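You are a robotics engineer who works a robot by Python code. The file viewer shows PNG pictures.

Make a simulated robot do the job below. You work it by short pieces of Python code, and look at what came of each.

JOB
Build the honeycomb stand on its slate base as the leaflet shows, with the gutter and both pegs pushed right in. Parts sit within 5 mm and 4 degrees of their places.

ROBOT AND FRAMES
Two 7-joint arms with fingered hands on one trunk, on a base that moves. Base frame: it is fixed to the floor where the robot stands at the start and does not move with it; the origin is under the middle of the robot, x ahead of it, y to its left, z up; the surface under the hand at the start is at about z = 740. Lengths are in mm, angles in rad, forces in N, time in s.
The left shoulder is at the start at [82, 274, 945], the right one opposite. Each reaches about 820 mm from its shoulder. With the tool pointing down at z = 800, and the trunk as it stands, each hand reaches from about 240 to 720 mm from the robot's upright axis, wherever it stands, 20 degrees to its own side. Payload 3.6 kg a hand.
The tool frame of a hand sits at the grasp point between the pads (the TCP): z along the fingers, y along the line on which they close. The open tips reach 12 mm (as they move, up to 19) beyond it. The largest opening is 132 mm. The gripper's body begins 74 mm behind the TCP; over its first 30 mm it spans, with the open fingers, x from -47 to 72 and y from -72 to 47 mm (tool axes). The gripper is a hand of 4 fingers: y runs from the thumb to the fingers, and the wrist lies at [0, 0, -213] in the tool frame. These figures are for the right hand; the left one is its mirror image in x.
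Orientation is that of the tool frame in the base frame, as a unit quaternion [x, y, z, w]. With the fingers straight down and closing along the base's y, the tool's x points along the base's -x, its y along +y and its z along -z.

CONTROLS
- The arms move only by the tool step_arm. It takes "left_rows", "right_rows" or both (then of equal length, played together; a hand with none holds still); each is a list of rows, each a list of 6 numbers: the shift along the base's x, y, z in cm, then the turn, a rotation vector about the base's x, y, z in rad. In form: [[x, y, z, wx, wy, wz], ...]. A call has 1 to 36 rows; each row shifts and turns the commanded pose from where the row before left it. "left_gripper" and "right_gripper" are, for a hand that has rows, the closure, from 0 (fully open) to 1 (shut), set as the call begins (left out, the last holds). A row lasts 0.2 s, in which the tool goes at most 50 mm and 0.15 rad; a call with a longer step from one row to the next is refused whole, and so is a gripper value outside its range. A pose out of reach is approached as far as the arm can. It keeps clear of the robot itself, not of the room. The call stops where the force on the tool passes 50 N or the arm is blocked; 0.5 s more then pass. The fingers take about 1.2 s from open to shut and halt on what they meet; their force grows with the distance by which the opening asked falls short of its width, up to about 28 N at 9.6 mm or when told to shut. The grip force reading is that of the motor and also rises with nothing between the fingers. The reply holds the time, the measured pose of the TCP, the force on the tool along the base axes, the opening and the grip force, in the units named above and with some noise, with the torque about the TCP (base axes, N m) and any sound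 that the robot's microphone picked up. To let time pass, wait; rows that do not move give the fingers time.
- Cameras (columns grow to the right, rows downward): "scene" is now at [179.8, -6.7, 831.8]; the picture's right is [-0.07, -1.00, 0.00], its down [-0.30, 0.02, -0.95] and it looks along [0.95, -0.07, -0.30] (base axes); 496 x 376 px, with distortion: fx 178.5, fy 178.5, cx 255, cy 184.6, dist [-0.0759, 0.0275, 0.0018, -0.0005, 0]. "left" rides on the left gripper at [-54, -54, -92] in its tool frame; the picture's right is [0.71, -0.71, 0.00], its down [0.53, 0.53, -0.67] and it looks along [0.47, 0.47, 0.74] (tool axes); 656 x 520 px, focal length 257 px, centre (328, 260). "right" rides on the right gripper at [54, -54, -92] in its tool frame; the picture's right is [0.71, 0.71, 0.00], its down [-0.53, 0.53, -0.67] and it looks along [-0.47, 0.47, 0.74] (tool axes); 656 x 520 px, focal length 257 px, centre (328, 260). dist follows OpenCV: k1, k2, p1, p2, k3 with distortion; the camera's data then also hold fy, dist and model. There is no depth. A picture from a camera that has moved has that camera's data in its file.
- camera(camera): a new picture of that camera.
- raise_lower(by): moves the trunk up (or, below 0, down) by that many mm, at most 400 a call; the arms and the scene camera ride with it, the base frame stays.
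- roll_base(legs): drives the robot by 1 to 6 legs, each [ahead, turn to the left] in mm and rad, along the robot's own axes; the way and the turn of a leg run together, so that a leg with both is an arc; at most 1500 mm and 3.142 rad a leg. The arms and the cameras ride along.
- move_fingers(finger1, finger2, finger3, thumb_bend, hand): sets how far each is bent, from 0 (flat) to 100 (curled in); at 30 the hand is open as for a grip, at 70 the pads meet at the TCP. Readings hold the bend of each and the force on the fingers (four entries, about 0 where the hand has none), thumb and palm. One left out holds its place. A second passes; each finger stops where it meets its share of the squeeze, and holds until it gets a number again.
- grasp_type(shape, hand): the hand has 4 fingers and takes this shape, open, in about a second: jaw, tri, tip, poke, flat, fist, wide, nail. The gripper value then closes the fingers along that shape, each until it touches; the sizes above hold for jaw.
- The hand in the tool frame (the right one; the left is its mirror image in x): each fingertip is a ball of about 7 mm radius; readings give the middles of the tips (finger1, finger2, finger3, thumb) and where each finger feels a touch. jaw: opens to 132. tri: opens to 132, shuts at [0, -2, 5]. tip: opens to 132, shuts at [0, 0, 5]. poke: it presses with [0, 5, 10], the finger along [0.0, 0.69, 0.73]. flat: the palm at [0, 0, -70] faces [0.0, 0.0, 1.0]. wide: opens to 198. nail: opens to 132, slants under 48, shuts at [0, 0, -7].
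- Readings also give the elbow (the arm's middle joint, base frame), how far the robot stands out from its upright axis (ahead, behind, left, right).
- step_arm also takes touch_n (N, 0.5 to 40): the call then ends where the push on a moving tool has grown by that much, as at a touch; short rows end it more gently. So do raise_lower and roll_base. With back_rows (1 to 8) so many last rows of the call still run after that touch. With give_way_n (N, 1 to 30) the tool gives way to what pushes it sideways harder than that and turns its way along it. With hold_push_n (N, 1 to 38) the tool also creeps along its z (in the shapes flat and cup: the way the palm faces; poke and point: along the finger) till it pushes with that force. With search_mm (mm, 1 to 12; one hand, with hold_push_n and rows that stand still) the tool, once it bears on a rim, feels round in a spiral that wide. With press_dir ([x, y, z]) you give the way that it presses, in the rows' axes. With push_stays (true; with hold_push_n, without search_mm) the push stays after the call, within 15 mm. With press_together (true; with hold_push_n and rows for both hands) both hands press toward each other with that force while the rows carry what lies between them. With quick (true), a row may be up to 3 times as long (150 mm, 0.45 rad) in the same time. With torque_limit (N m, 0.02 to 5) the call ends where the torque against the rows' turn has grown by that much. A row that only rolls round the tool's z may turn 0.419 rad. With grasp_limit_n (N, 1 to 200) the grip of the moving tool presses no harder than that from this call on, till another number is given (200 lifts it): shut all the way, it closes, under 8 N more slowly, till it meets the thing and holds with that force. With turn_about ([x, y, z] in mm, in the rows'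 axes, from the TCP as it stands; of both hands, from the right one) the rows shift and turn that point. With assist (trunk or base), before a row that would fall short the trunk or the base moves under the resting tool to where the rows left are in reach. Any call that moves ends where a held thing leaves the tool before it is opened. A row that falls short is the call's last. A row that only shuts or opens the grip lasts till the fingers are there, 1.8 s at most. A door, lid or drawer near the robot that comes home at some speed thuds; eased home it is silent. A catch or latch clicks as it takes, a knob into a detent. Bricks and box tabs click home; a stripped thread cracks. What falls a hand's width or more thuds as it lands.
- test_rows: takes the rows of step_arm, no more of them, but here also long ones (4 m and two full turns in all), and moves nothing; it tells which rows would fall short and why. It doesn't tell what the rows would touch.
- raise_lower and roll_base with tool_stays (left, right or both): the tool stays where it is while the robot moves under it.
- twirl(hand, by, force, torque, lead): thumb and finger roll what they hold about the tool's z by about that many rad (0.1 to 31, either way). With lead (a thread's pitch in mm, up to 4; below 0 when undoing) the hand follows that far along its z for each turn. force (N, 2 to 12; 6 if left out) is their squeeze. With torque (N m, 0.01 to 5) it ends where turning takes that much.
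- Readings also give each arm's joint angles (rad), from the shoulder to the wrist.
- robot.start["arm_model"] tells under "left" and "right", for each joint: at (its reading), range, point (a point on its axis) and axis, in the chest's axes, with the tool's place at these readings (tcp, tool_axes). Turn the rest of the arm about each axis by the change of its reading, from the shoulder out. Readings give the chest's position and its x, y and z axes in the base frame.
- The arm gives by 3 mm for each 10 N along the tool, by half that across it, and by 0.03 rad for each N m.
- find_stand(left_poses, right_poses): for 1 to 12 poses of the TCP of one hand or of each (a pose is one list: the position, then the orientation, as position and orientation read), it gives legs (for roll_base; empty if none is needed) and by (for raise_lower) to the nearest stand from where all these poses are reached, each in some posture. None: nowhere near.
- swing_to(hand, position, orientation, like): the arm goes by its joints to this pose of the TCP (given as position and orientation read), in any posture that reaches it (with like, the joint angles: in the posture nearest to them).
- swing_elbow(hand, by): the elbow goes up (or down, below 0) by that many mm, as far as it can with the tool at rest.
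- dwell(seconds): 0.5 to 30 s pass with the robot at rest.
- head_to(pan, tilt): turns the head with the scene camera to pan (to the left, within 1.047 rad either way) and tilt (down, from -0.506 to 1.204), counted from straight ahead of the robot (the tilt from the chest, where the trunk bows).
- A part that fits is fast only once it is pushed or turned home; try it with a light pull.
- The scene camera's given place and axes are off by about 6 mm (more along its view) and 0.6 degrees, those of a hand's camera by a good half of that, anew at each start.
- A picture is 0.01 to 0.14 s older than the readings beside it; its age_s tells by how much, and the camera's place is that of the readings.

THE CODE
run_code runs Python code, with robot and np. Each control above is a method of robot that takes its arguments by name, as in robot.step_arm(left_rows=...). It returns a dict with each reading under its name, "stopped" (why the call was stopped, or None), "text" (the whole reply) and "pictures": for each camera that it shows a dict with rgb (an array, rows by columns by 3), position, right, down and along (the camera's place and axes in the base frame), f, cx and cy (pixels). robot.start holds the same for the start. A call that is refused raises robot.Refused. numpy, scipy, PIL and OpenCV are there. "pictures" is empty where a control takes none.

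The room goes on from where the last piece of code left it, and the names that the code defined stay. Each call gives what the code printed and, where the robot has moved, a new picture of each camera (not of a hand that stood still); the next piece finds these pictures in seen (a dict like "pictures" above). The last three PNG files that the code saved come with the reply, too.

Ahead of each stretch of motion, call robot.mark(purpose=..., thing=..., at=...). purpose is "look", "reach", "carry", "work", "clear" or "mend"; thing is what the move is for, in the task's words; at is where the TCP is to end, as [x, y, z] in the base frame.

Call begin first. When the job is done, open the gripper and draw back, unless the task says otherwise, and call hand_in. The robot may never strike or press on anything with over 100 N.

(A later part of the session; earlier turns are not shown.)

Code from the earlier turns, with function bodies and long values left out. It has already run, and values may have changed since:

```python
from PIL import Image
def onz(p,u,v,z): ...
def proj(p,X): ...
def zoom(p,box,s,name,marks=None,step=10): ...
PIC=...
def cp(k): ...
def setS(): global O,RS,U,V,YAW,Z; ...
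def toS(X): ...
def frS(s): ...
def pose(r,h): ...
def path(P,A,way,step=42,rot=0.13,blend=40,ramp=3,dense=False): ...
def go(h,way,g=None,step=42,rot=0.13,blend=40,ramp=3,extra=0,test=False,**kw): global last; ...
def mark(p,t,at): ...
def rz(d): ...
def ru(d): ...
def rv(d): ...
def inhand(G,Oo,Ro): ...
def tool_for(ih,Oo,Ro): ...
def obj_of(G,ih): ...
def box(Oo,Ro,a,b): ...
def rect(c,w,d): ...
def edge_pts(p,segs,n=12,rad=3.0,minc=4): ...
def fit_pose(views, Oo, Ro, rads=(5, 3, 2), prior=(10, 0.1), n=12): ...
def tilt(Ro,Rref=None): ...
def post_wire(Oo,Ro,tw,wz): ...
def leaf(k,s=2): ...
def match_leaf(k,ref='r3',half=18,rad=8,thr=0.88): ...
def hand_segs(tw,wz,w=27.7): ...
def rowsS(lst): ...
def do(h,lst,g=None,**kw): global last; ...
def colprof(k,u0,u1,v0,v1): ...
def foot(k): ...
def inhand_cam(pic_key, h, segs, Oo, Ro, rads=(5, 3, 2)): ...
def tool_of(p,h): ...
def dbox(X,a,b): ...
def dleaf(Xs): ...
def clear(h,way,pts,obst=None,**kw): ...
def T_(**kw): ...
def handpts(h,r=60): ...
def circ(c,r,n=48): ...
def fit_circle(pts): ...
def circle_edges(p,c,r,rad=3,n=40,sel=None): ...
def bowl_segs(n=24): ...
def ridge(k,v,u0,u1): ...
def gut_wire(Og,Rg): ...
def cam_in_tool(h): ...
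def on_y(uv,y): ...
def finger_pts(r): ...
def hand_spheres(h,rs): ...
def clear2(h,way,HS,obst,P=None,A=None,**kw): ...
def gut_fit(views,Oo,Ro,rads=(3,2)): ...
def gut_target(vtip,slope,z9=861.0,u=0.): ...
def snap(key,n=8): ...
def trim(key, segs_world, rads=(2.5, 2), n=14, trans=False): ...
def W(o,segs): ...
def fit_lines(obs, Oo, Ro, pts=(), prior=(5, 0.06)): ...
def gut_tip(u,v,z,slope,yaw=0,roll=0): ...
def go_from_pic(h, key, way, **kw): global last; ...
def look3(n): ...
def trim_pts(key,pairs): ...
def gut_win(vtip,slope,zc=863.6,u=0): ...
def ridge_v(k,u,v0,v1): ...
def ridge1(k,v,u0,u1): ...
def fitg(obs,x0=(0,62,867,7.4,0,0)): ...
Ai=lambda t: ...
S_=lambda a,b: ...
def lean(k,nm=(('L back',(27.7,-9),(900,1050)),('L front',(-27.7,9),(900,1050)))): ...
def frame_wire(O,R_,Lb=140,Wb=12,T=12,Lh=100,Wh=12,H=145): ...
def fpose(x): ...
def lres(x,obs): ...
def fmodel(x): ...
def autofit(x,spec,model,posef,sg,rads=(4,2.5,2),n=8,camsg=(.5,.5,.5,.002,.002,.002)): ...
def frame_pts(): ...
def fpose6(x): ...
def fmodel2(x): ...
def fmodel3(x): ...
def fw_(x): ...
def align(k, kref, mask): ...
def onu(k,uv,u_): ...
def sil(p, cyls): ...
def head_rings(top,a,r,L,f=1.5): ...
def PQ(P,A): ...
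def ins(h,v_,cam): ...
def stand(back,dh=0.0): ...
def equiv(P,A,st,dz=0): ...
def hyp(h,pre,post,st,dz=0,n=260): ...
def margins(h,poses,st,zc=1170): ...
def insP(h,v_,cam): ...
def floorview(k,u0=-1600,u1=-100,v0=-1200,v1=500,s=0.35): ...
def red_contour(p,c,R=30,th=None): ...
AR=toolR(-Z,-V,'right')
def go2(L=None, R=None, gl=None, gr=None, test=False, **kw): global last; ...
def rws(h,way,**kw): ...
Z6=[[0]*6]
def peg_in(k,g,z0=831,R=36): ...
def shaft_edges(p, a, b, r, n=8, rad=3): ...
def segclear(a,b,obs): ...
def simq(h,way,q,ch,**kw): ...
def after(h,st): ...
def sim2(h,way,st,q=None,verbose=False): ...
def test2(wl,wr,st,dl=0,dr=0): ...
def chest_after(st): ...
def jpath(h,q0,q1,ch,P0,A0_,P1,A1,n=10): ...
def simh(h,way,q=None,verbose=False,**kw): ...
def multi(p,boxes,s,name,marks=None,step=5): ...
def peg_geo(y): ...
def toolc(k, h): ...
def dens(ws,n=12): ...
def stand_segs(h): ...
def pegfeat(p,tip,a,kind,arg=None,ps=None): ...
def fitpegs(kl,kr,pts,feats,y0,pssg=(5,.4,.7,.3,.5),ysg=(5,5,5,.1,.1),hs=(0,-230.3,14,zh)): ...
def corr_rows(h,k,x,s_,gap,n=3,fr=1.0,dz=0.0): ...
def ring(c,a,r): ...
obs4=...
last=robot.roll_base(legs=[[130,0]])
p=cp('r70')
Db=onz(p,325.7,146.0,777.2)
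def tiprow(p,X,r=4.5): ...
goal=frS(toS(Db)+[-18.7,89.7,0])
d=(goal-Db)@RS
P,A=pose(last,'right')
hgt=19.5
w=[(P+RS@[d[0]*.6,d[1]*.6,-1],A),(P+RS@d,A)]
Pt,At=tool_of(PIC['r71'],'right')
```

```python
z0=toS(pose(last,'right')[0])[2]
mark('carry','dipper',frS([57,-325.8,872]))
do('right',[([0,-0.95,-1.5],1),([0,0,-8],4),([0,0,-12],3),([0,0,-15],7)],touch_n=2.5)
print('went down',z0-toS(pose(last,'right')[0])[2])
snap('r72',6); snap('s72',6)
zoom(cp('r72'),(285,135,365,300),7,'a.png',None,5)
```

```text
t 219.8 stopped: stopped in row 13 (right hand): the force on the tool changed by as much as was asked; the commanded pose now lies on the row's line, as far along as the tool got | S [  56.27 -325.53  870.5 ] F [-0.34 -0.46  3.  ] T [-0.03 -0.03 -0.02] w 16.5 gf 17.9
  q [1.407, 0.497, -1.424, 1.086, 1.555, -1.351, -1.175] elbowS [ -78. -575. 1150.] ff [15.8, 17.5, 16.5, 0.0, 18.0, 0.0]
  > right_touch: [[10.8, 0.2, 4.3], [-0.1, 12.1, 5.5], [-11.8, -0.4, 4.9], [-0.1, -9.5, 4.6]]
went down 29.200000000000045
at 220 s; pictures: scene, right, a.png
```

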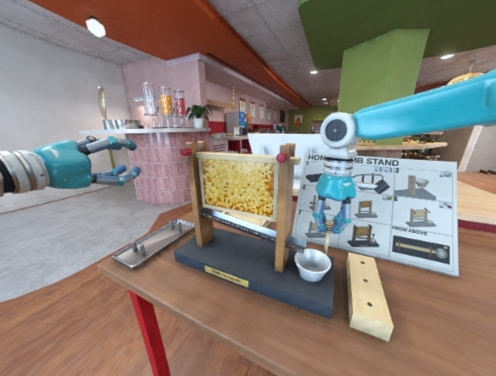

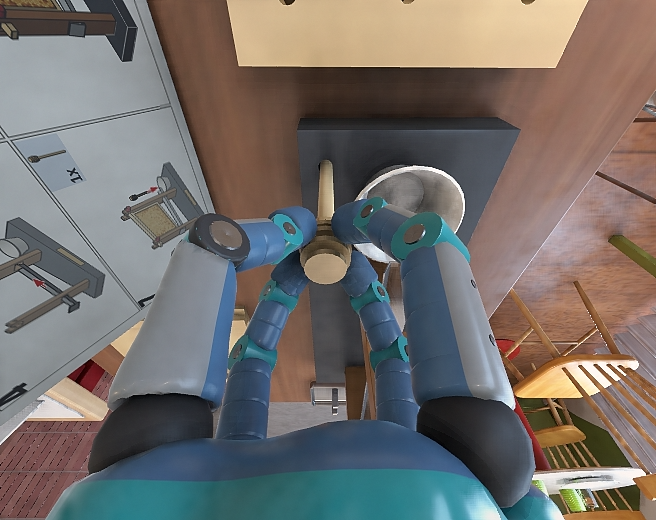

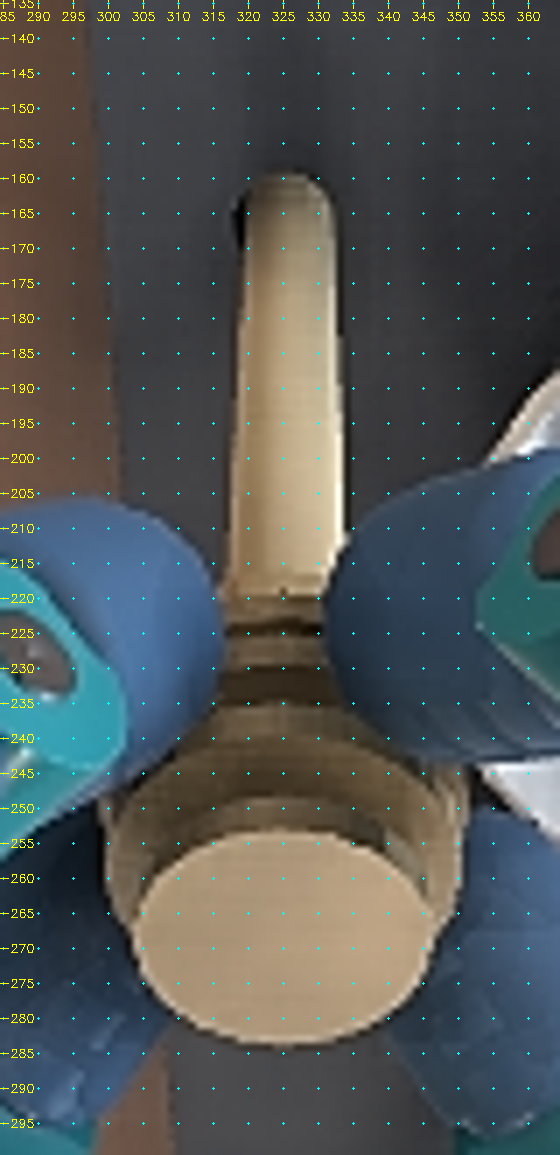

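```python
P,A=pose(last,'right')
mark('clear','dipper',frS([20,-450,965]))
R=[[0,0,0.06,0,0,0]]+Z6*4+path(P,A,[(P+48*Z,A),(frS([40,-390,950]),A),(frS([10,-460,965]),A)],step=24,blend=14)
go2(None,R,test=True)
go2(None,R,gr=0.55)
for c_ in 'lsr': snap(c_+'73',8)
Image.fromarray(PIC['r73']['rgb']).resize((1312,1040),Image.LANCZOS).save('a.png')
zoom(cp('s73'),(160,115,400,335),6,'b.png',None,20)
```

```text
16 every row is in reach
t 224.4 stopped: None | S [  11.52 -460.24  966.3 ] F [-0.35 -0.36  0.7 ] T [0.01 0.   0.01] w 57.9 gf 0.0
  q [1.412, 1.038, -1.335, 1.756, 1.625, -1.452, -1.033] elbowS [ -89. -732. 1215.] ff [0.1, 0.1, 0.0, 0.0, 0.0, 0.0]
at 224 s; pictures: scene, right, a.png, b.png
```

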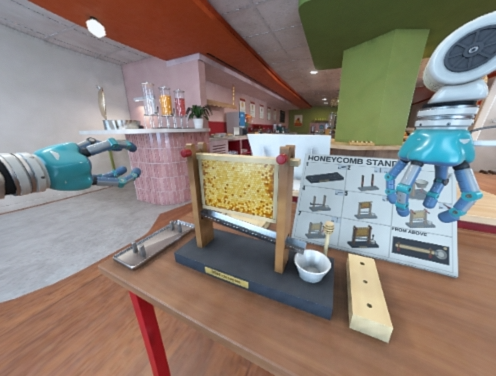

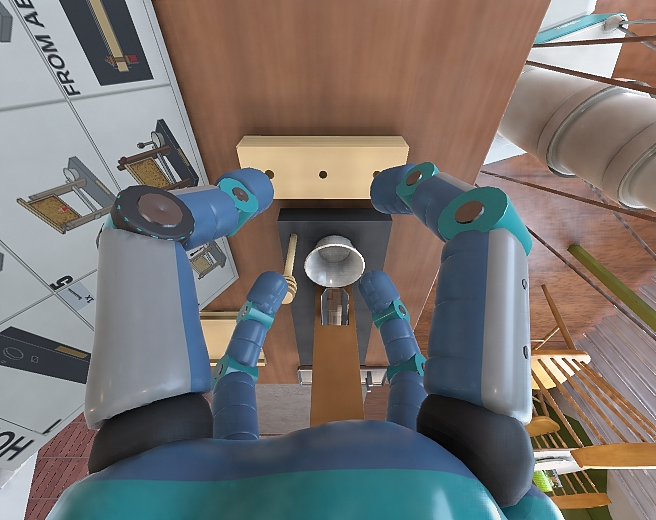

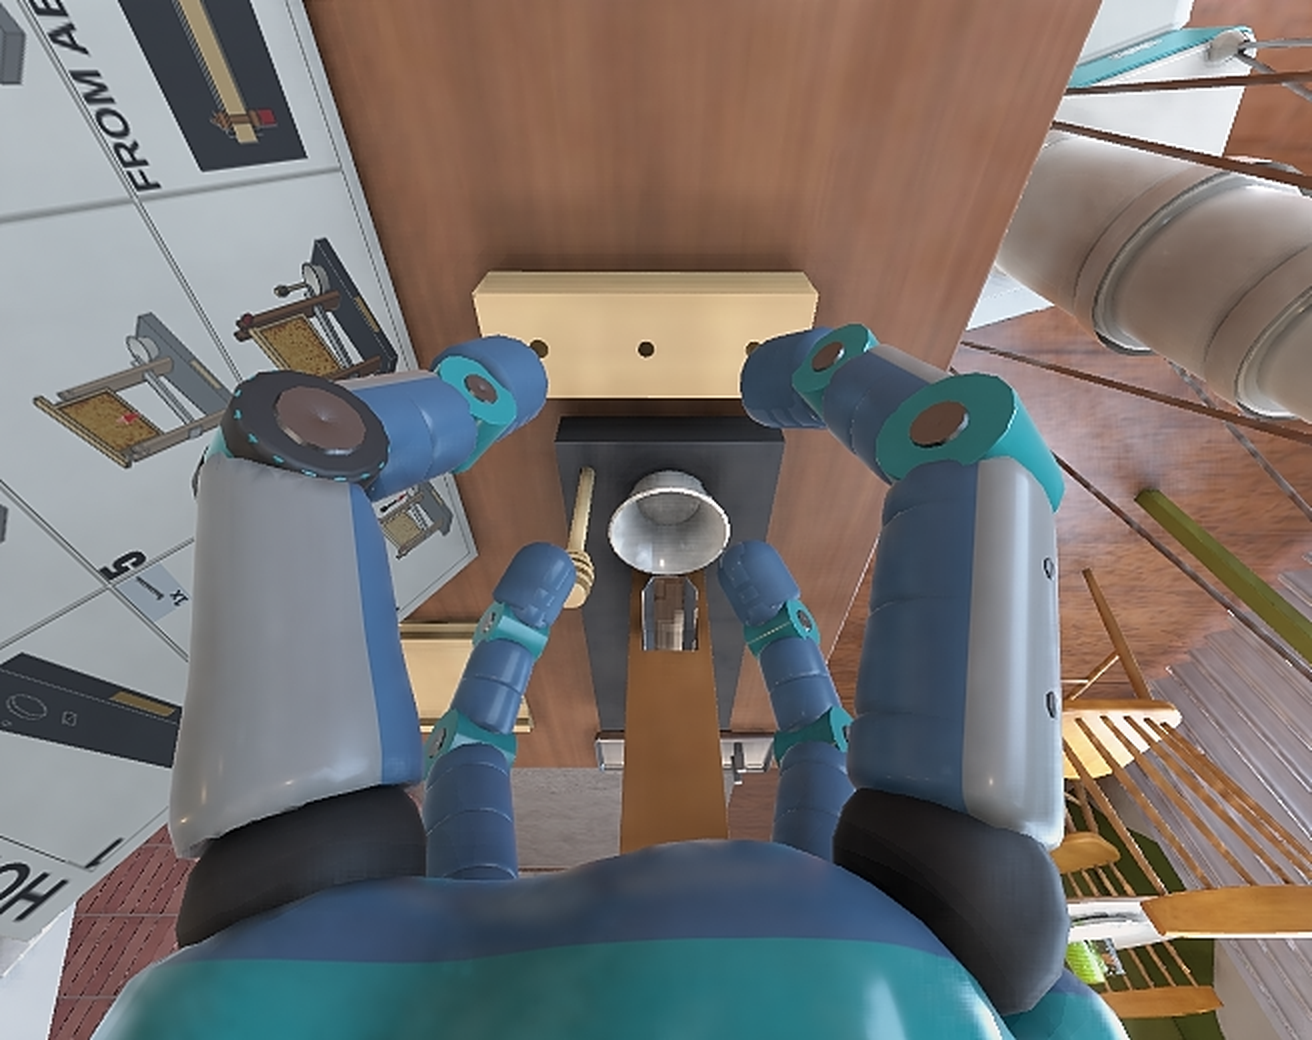

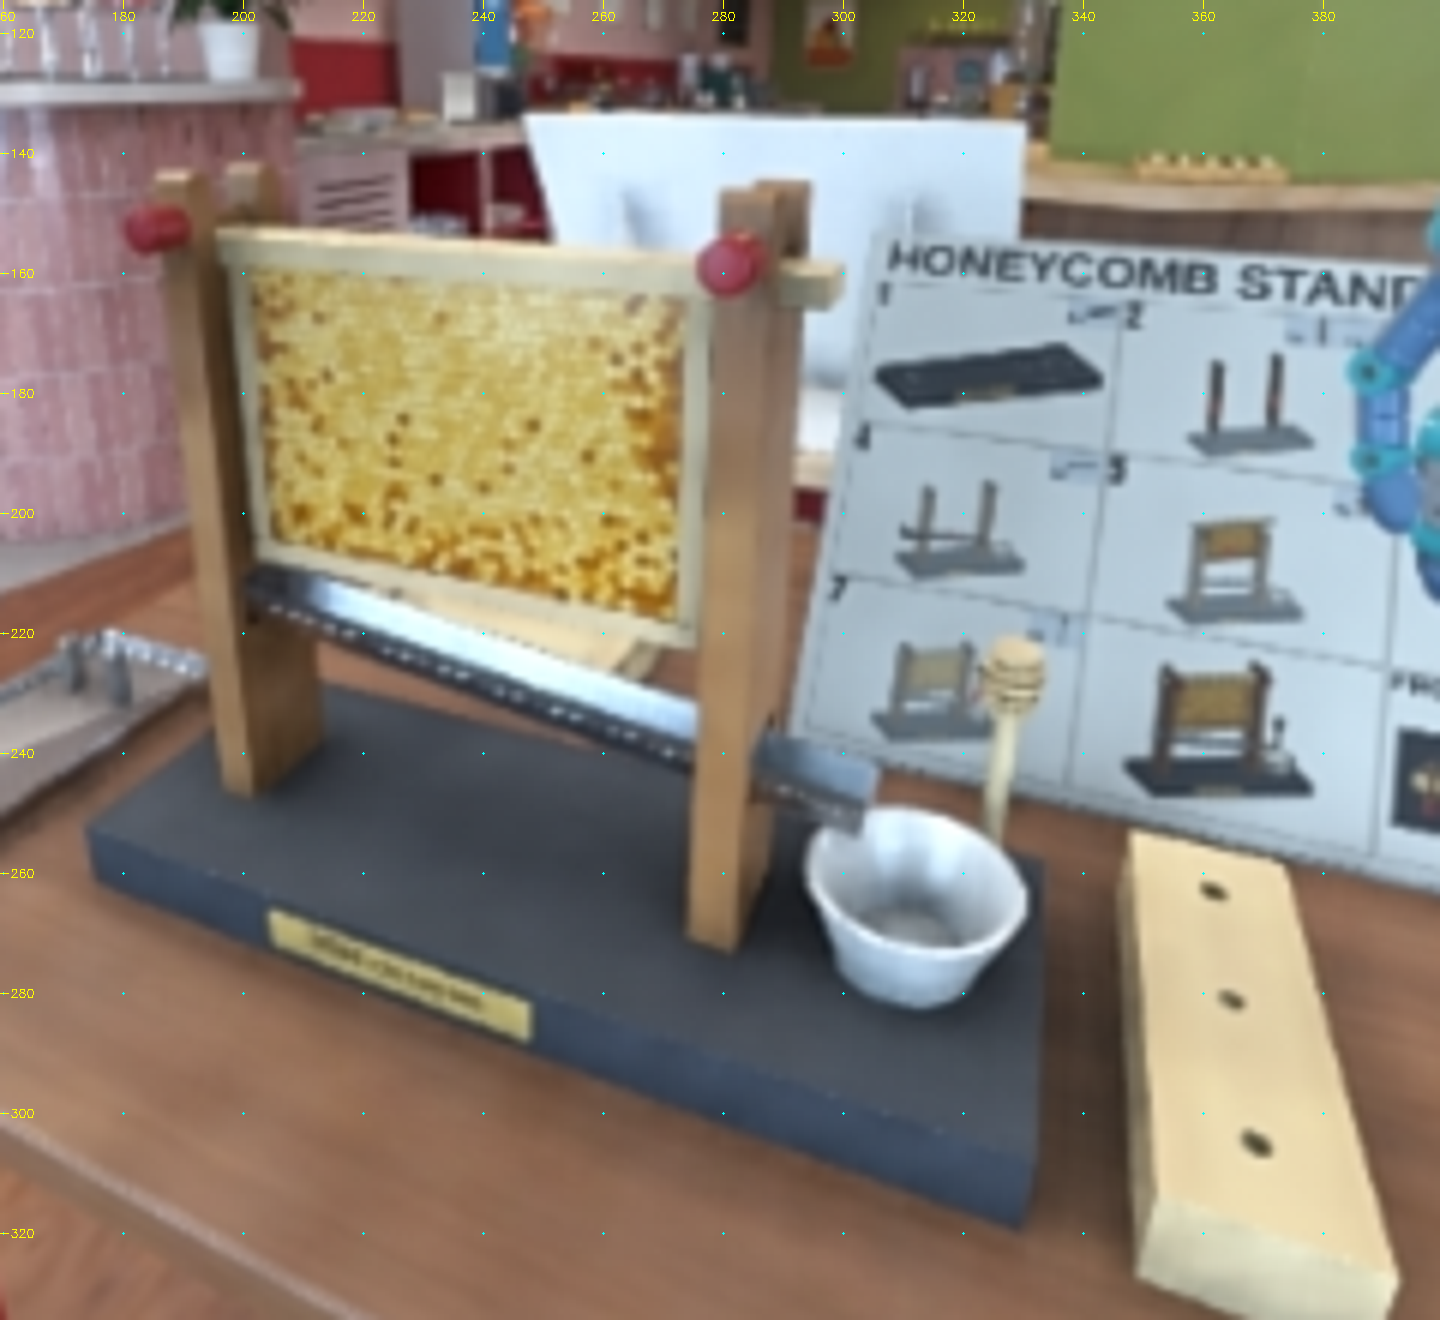

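```python
from PIL import Image
import inspect
fin={}
for cam in ['scene','left','right']:
    r=robot.camera(camera=cam)
    p=r['pictures'][cam]
    fin[cam]=p
    im=Image.fromarray(np.asarray(p['rgb']).astype('uint8'))
    im=im.resize((im.width*2,im.height*2),Image.LANCZOS)
    im.save(f'fin_{cam}.png')
print(r['text'][:1500])
```

```text
taken
at 224 s; pictures: fin_scene.png, fin_left.png, fin_right.png
```

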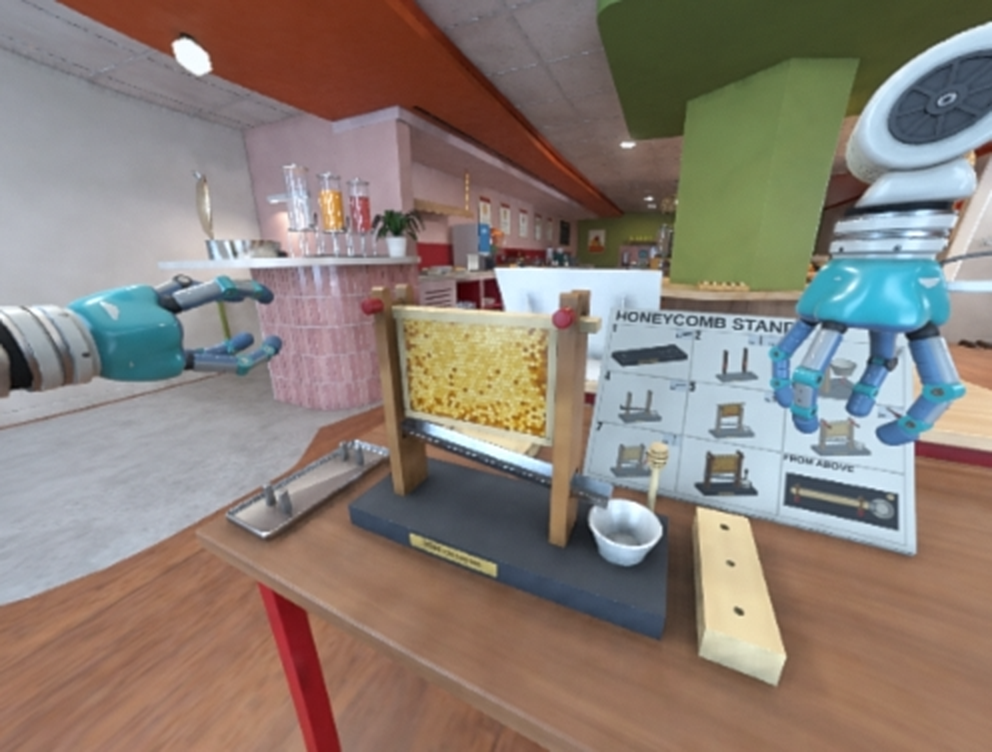

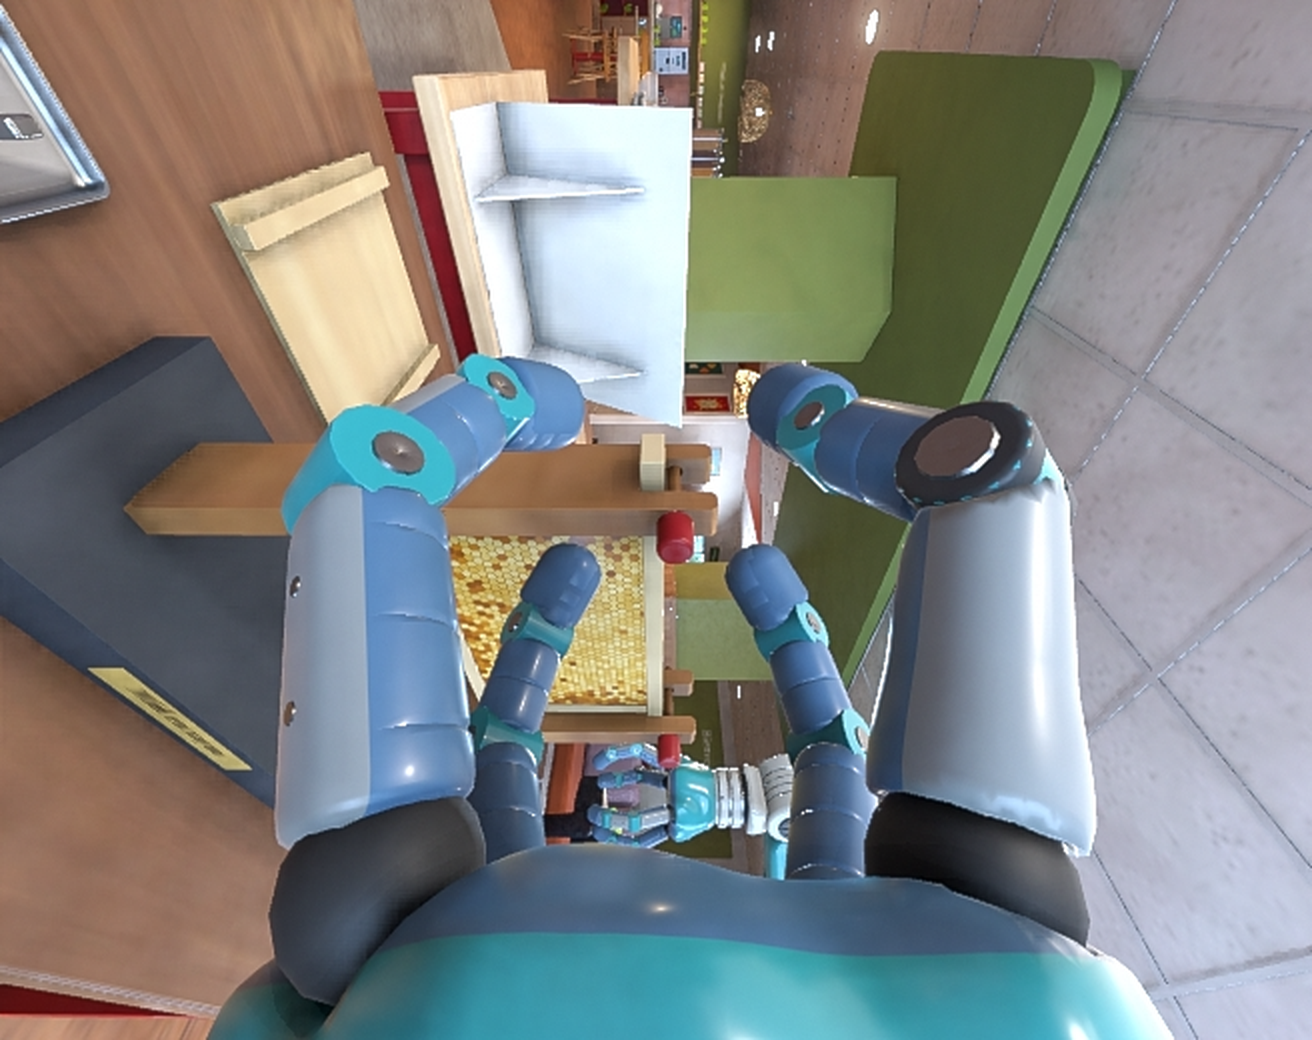

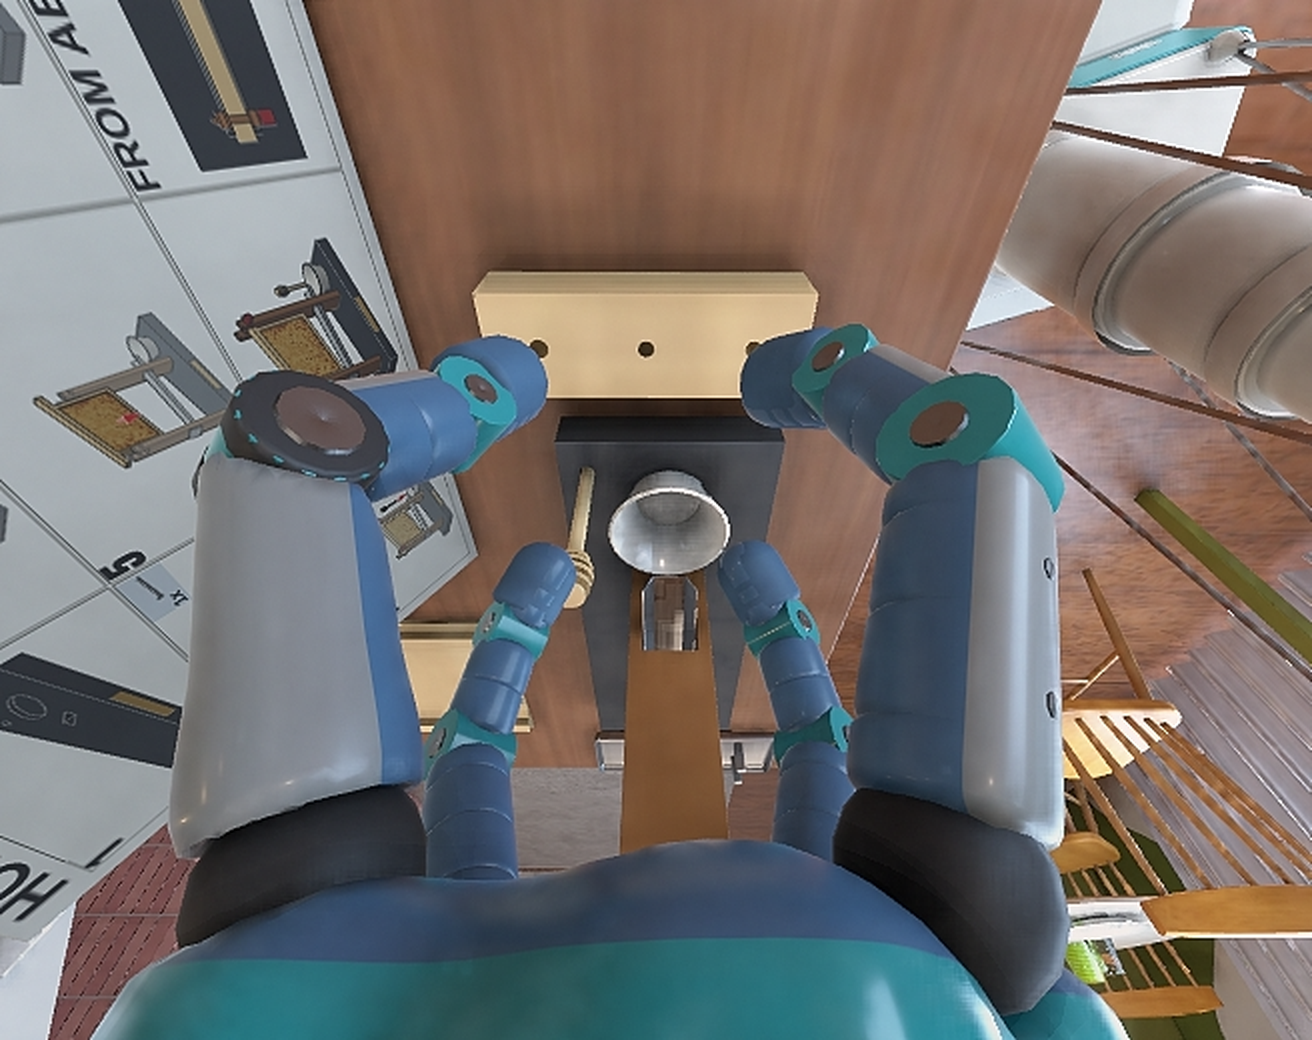

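```python
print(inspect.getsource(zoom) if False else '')
import cv2
def ov(p,name,s,half):
    pts=[np.array(proj(p,frS([56.07,-325.47,z]))).ravel()[:2] for z in np.linspace(765,879,12)]
    pts=np.array(pts)
    c=pts.mean(0)
    x0,y0=int(c[0]-half),int(c[1]-half)
    im=np.asarray(p['rgb']).astype('uint8')[y0:y0+2*half,x0:x0+2*half]
    im=cv2.resize(im,None,fx=s,fy=s,interpolation=cv2.INTER_CUBIC)
    for q in pts:
        cv2.circle(im,(int((q[0]-x0+.5)*s),int((q[1]-y0+.5)*s)),3,(255,0,0),-1)
    Image.fromarray(im).save(name)
    print(name,x0,y0,pts[[0,-1]])
try:
    ov(cp('r73'),'o_r.png',9,50)
    ov(cp('s73'),'o_s.png',14,32)
except Exception as e:
    import traceback; traceback.print_exc()
```

```text
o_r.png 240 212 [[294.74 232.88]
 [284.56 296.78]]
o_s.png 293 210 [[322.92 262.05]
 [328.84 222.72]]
at 224 s; pictures: o_r.png, o_s.png
```

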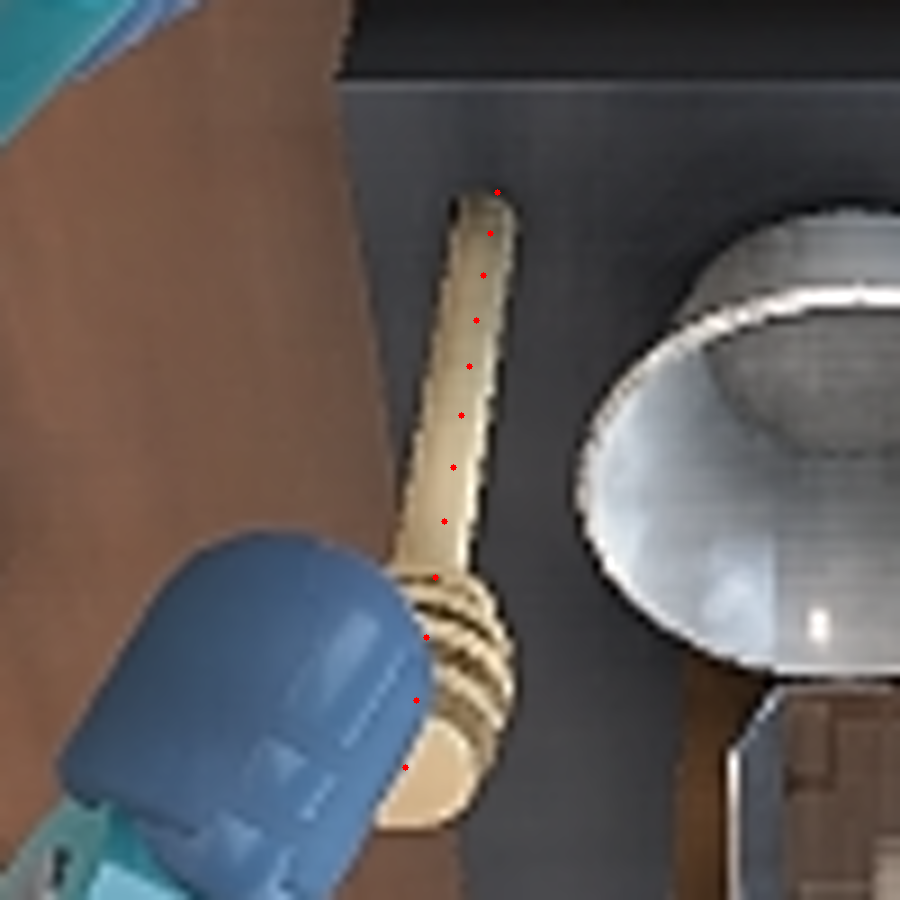

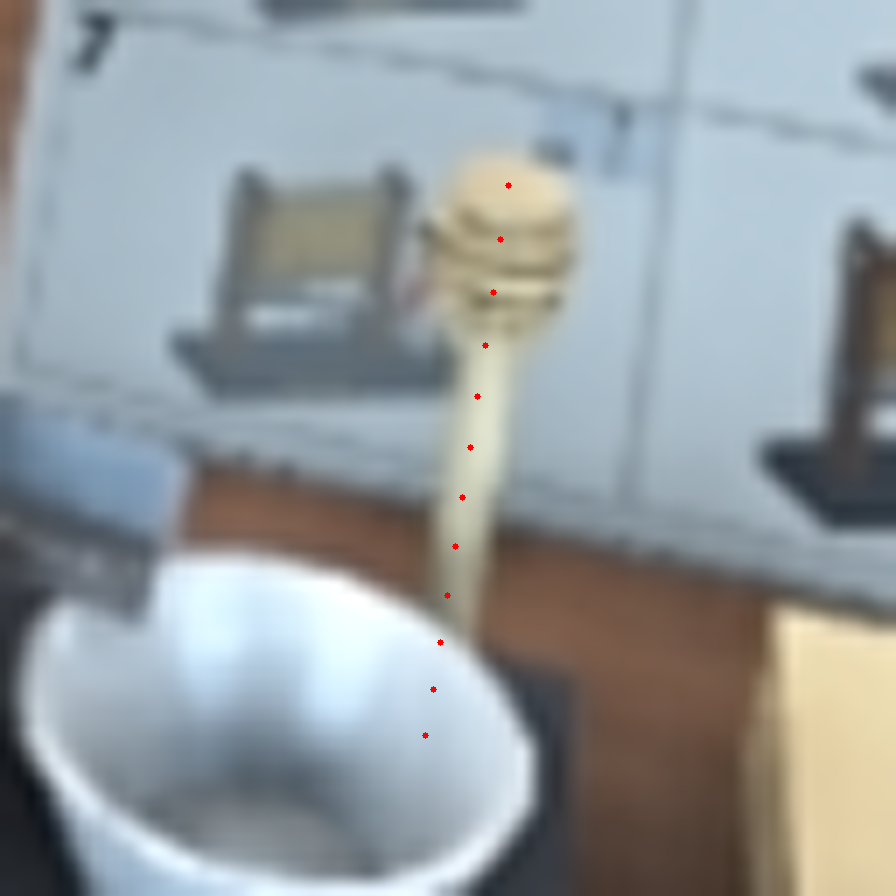

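Request:
hand_in()

```text
Handed in.
```

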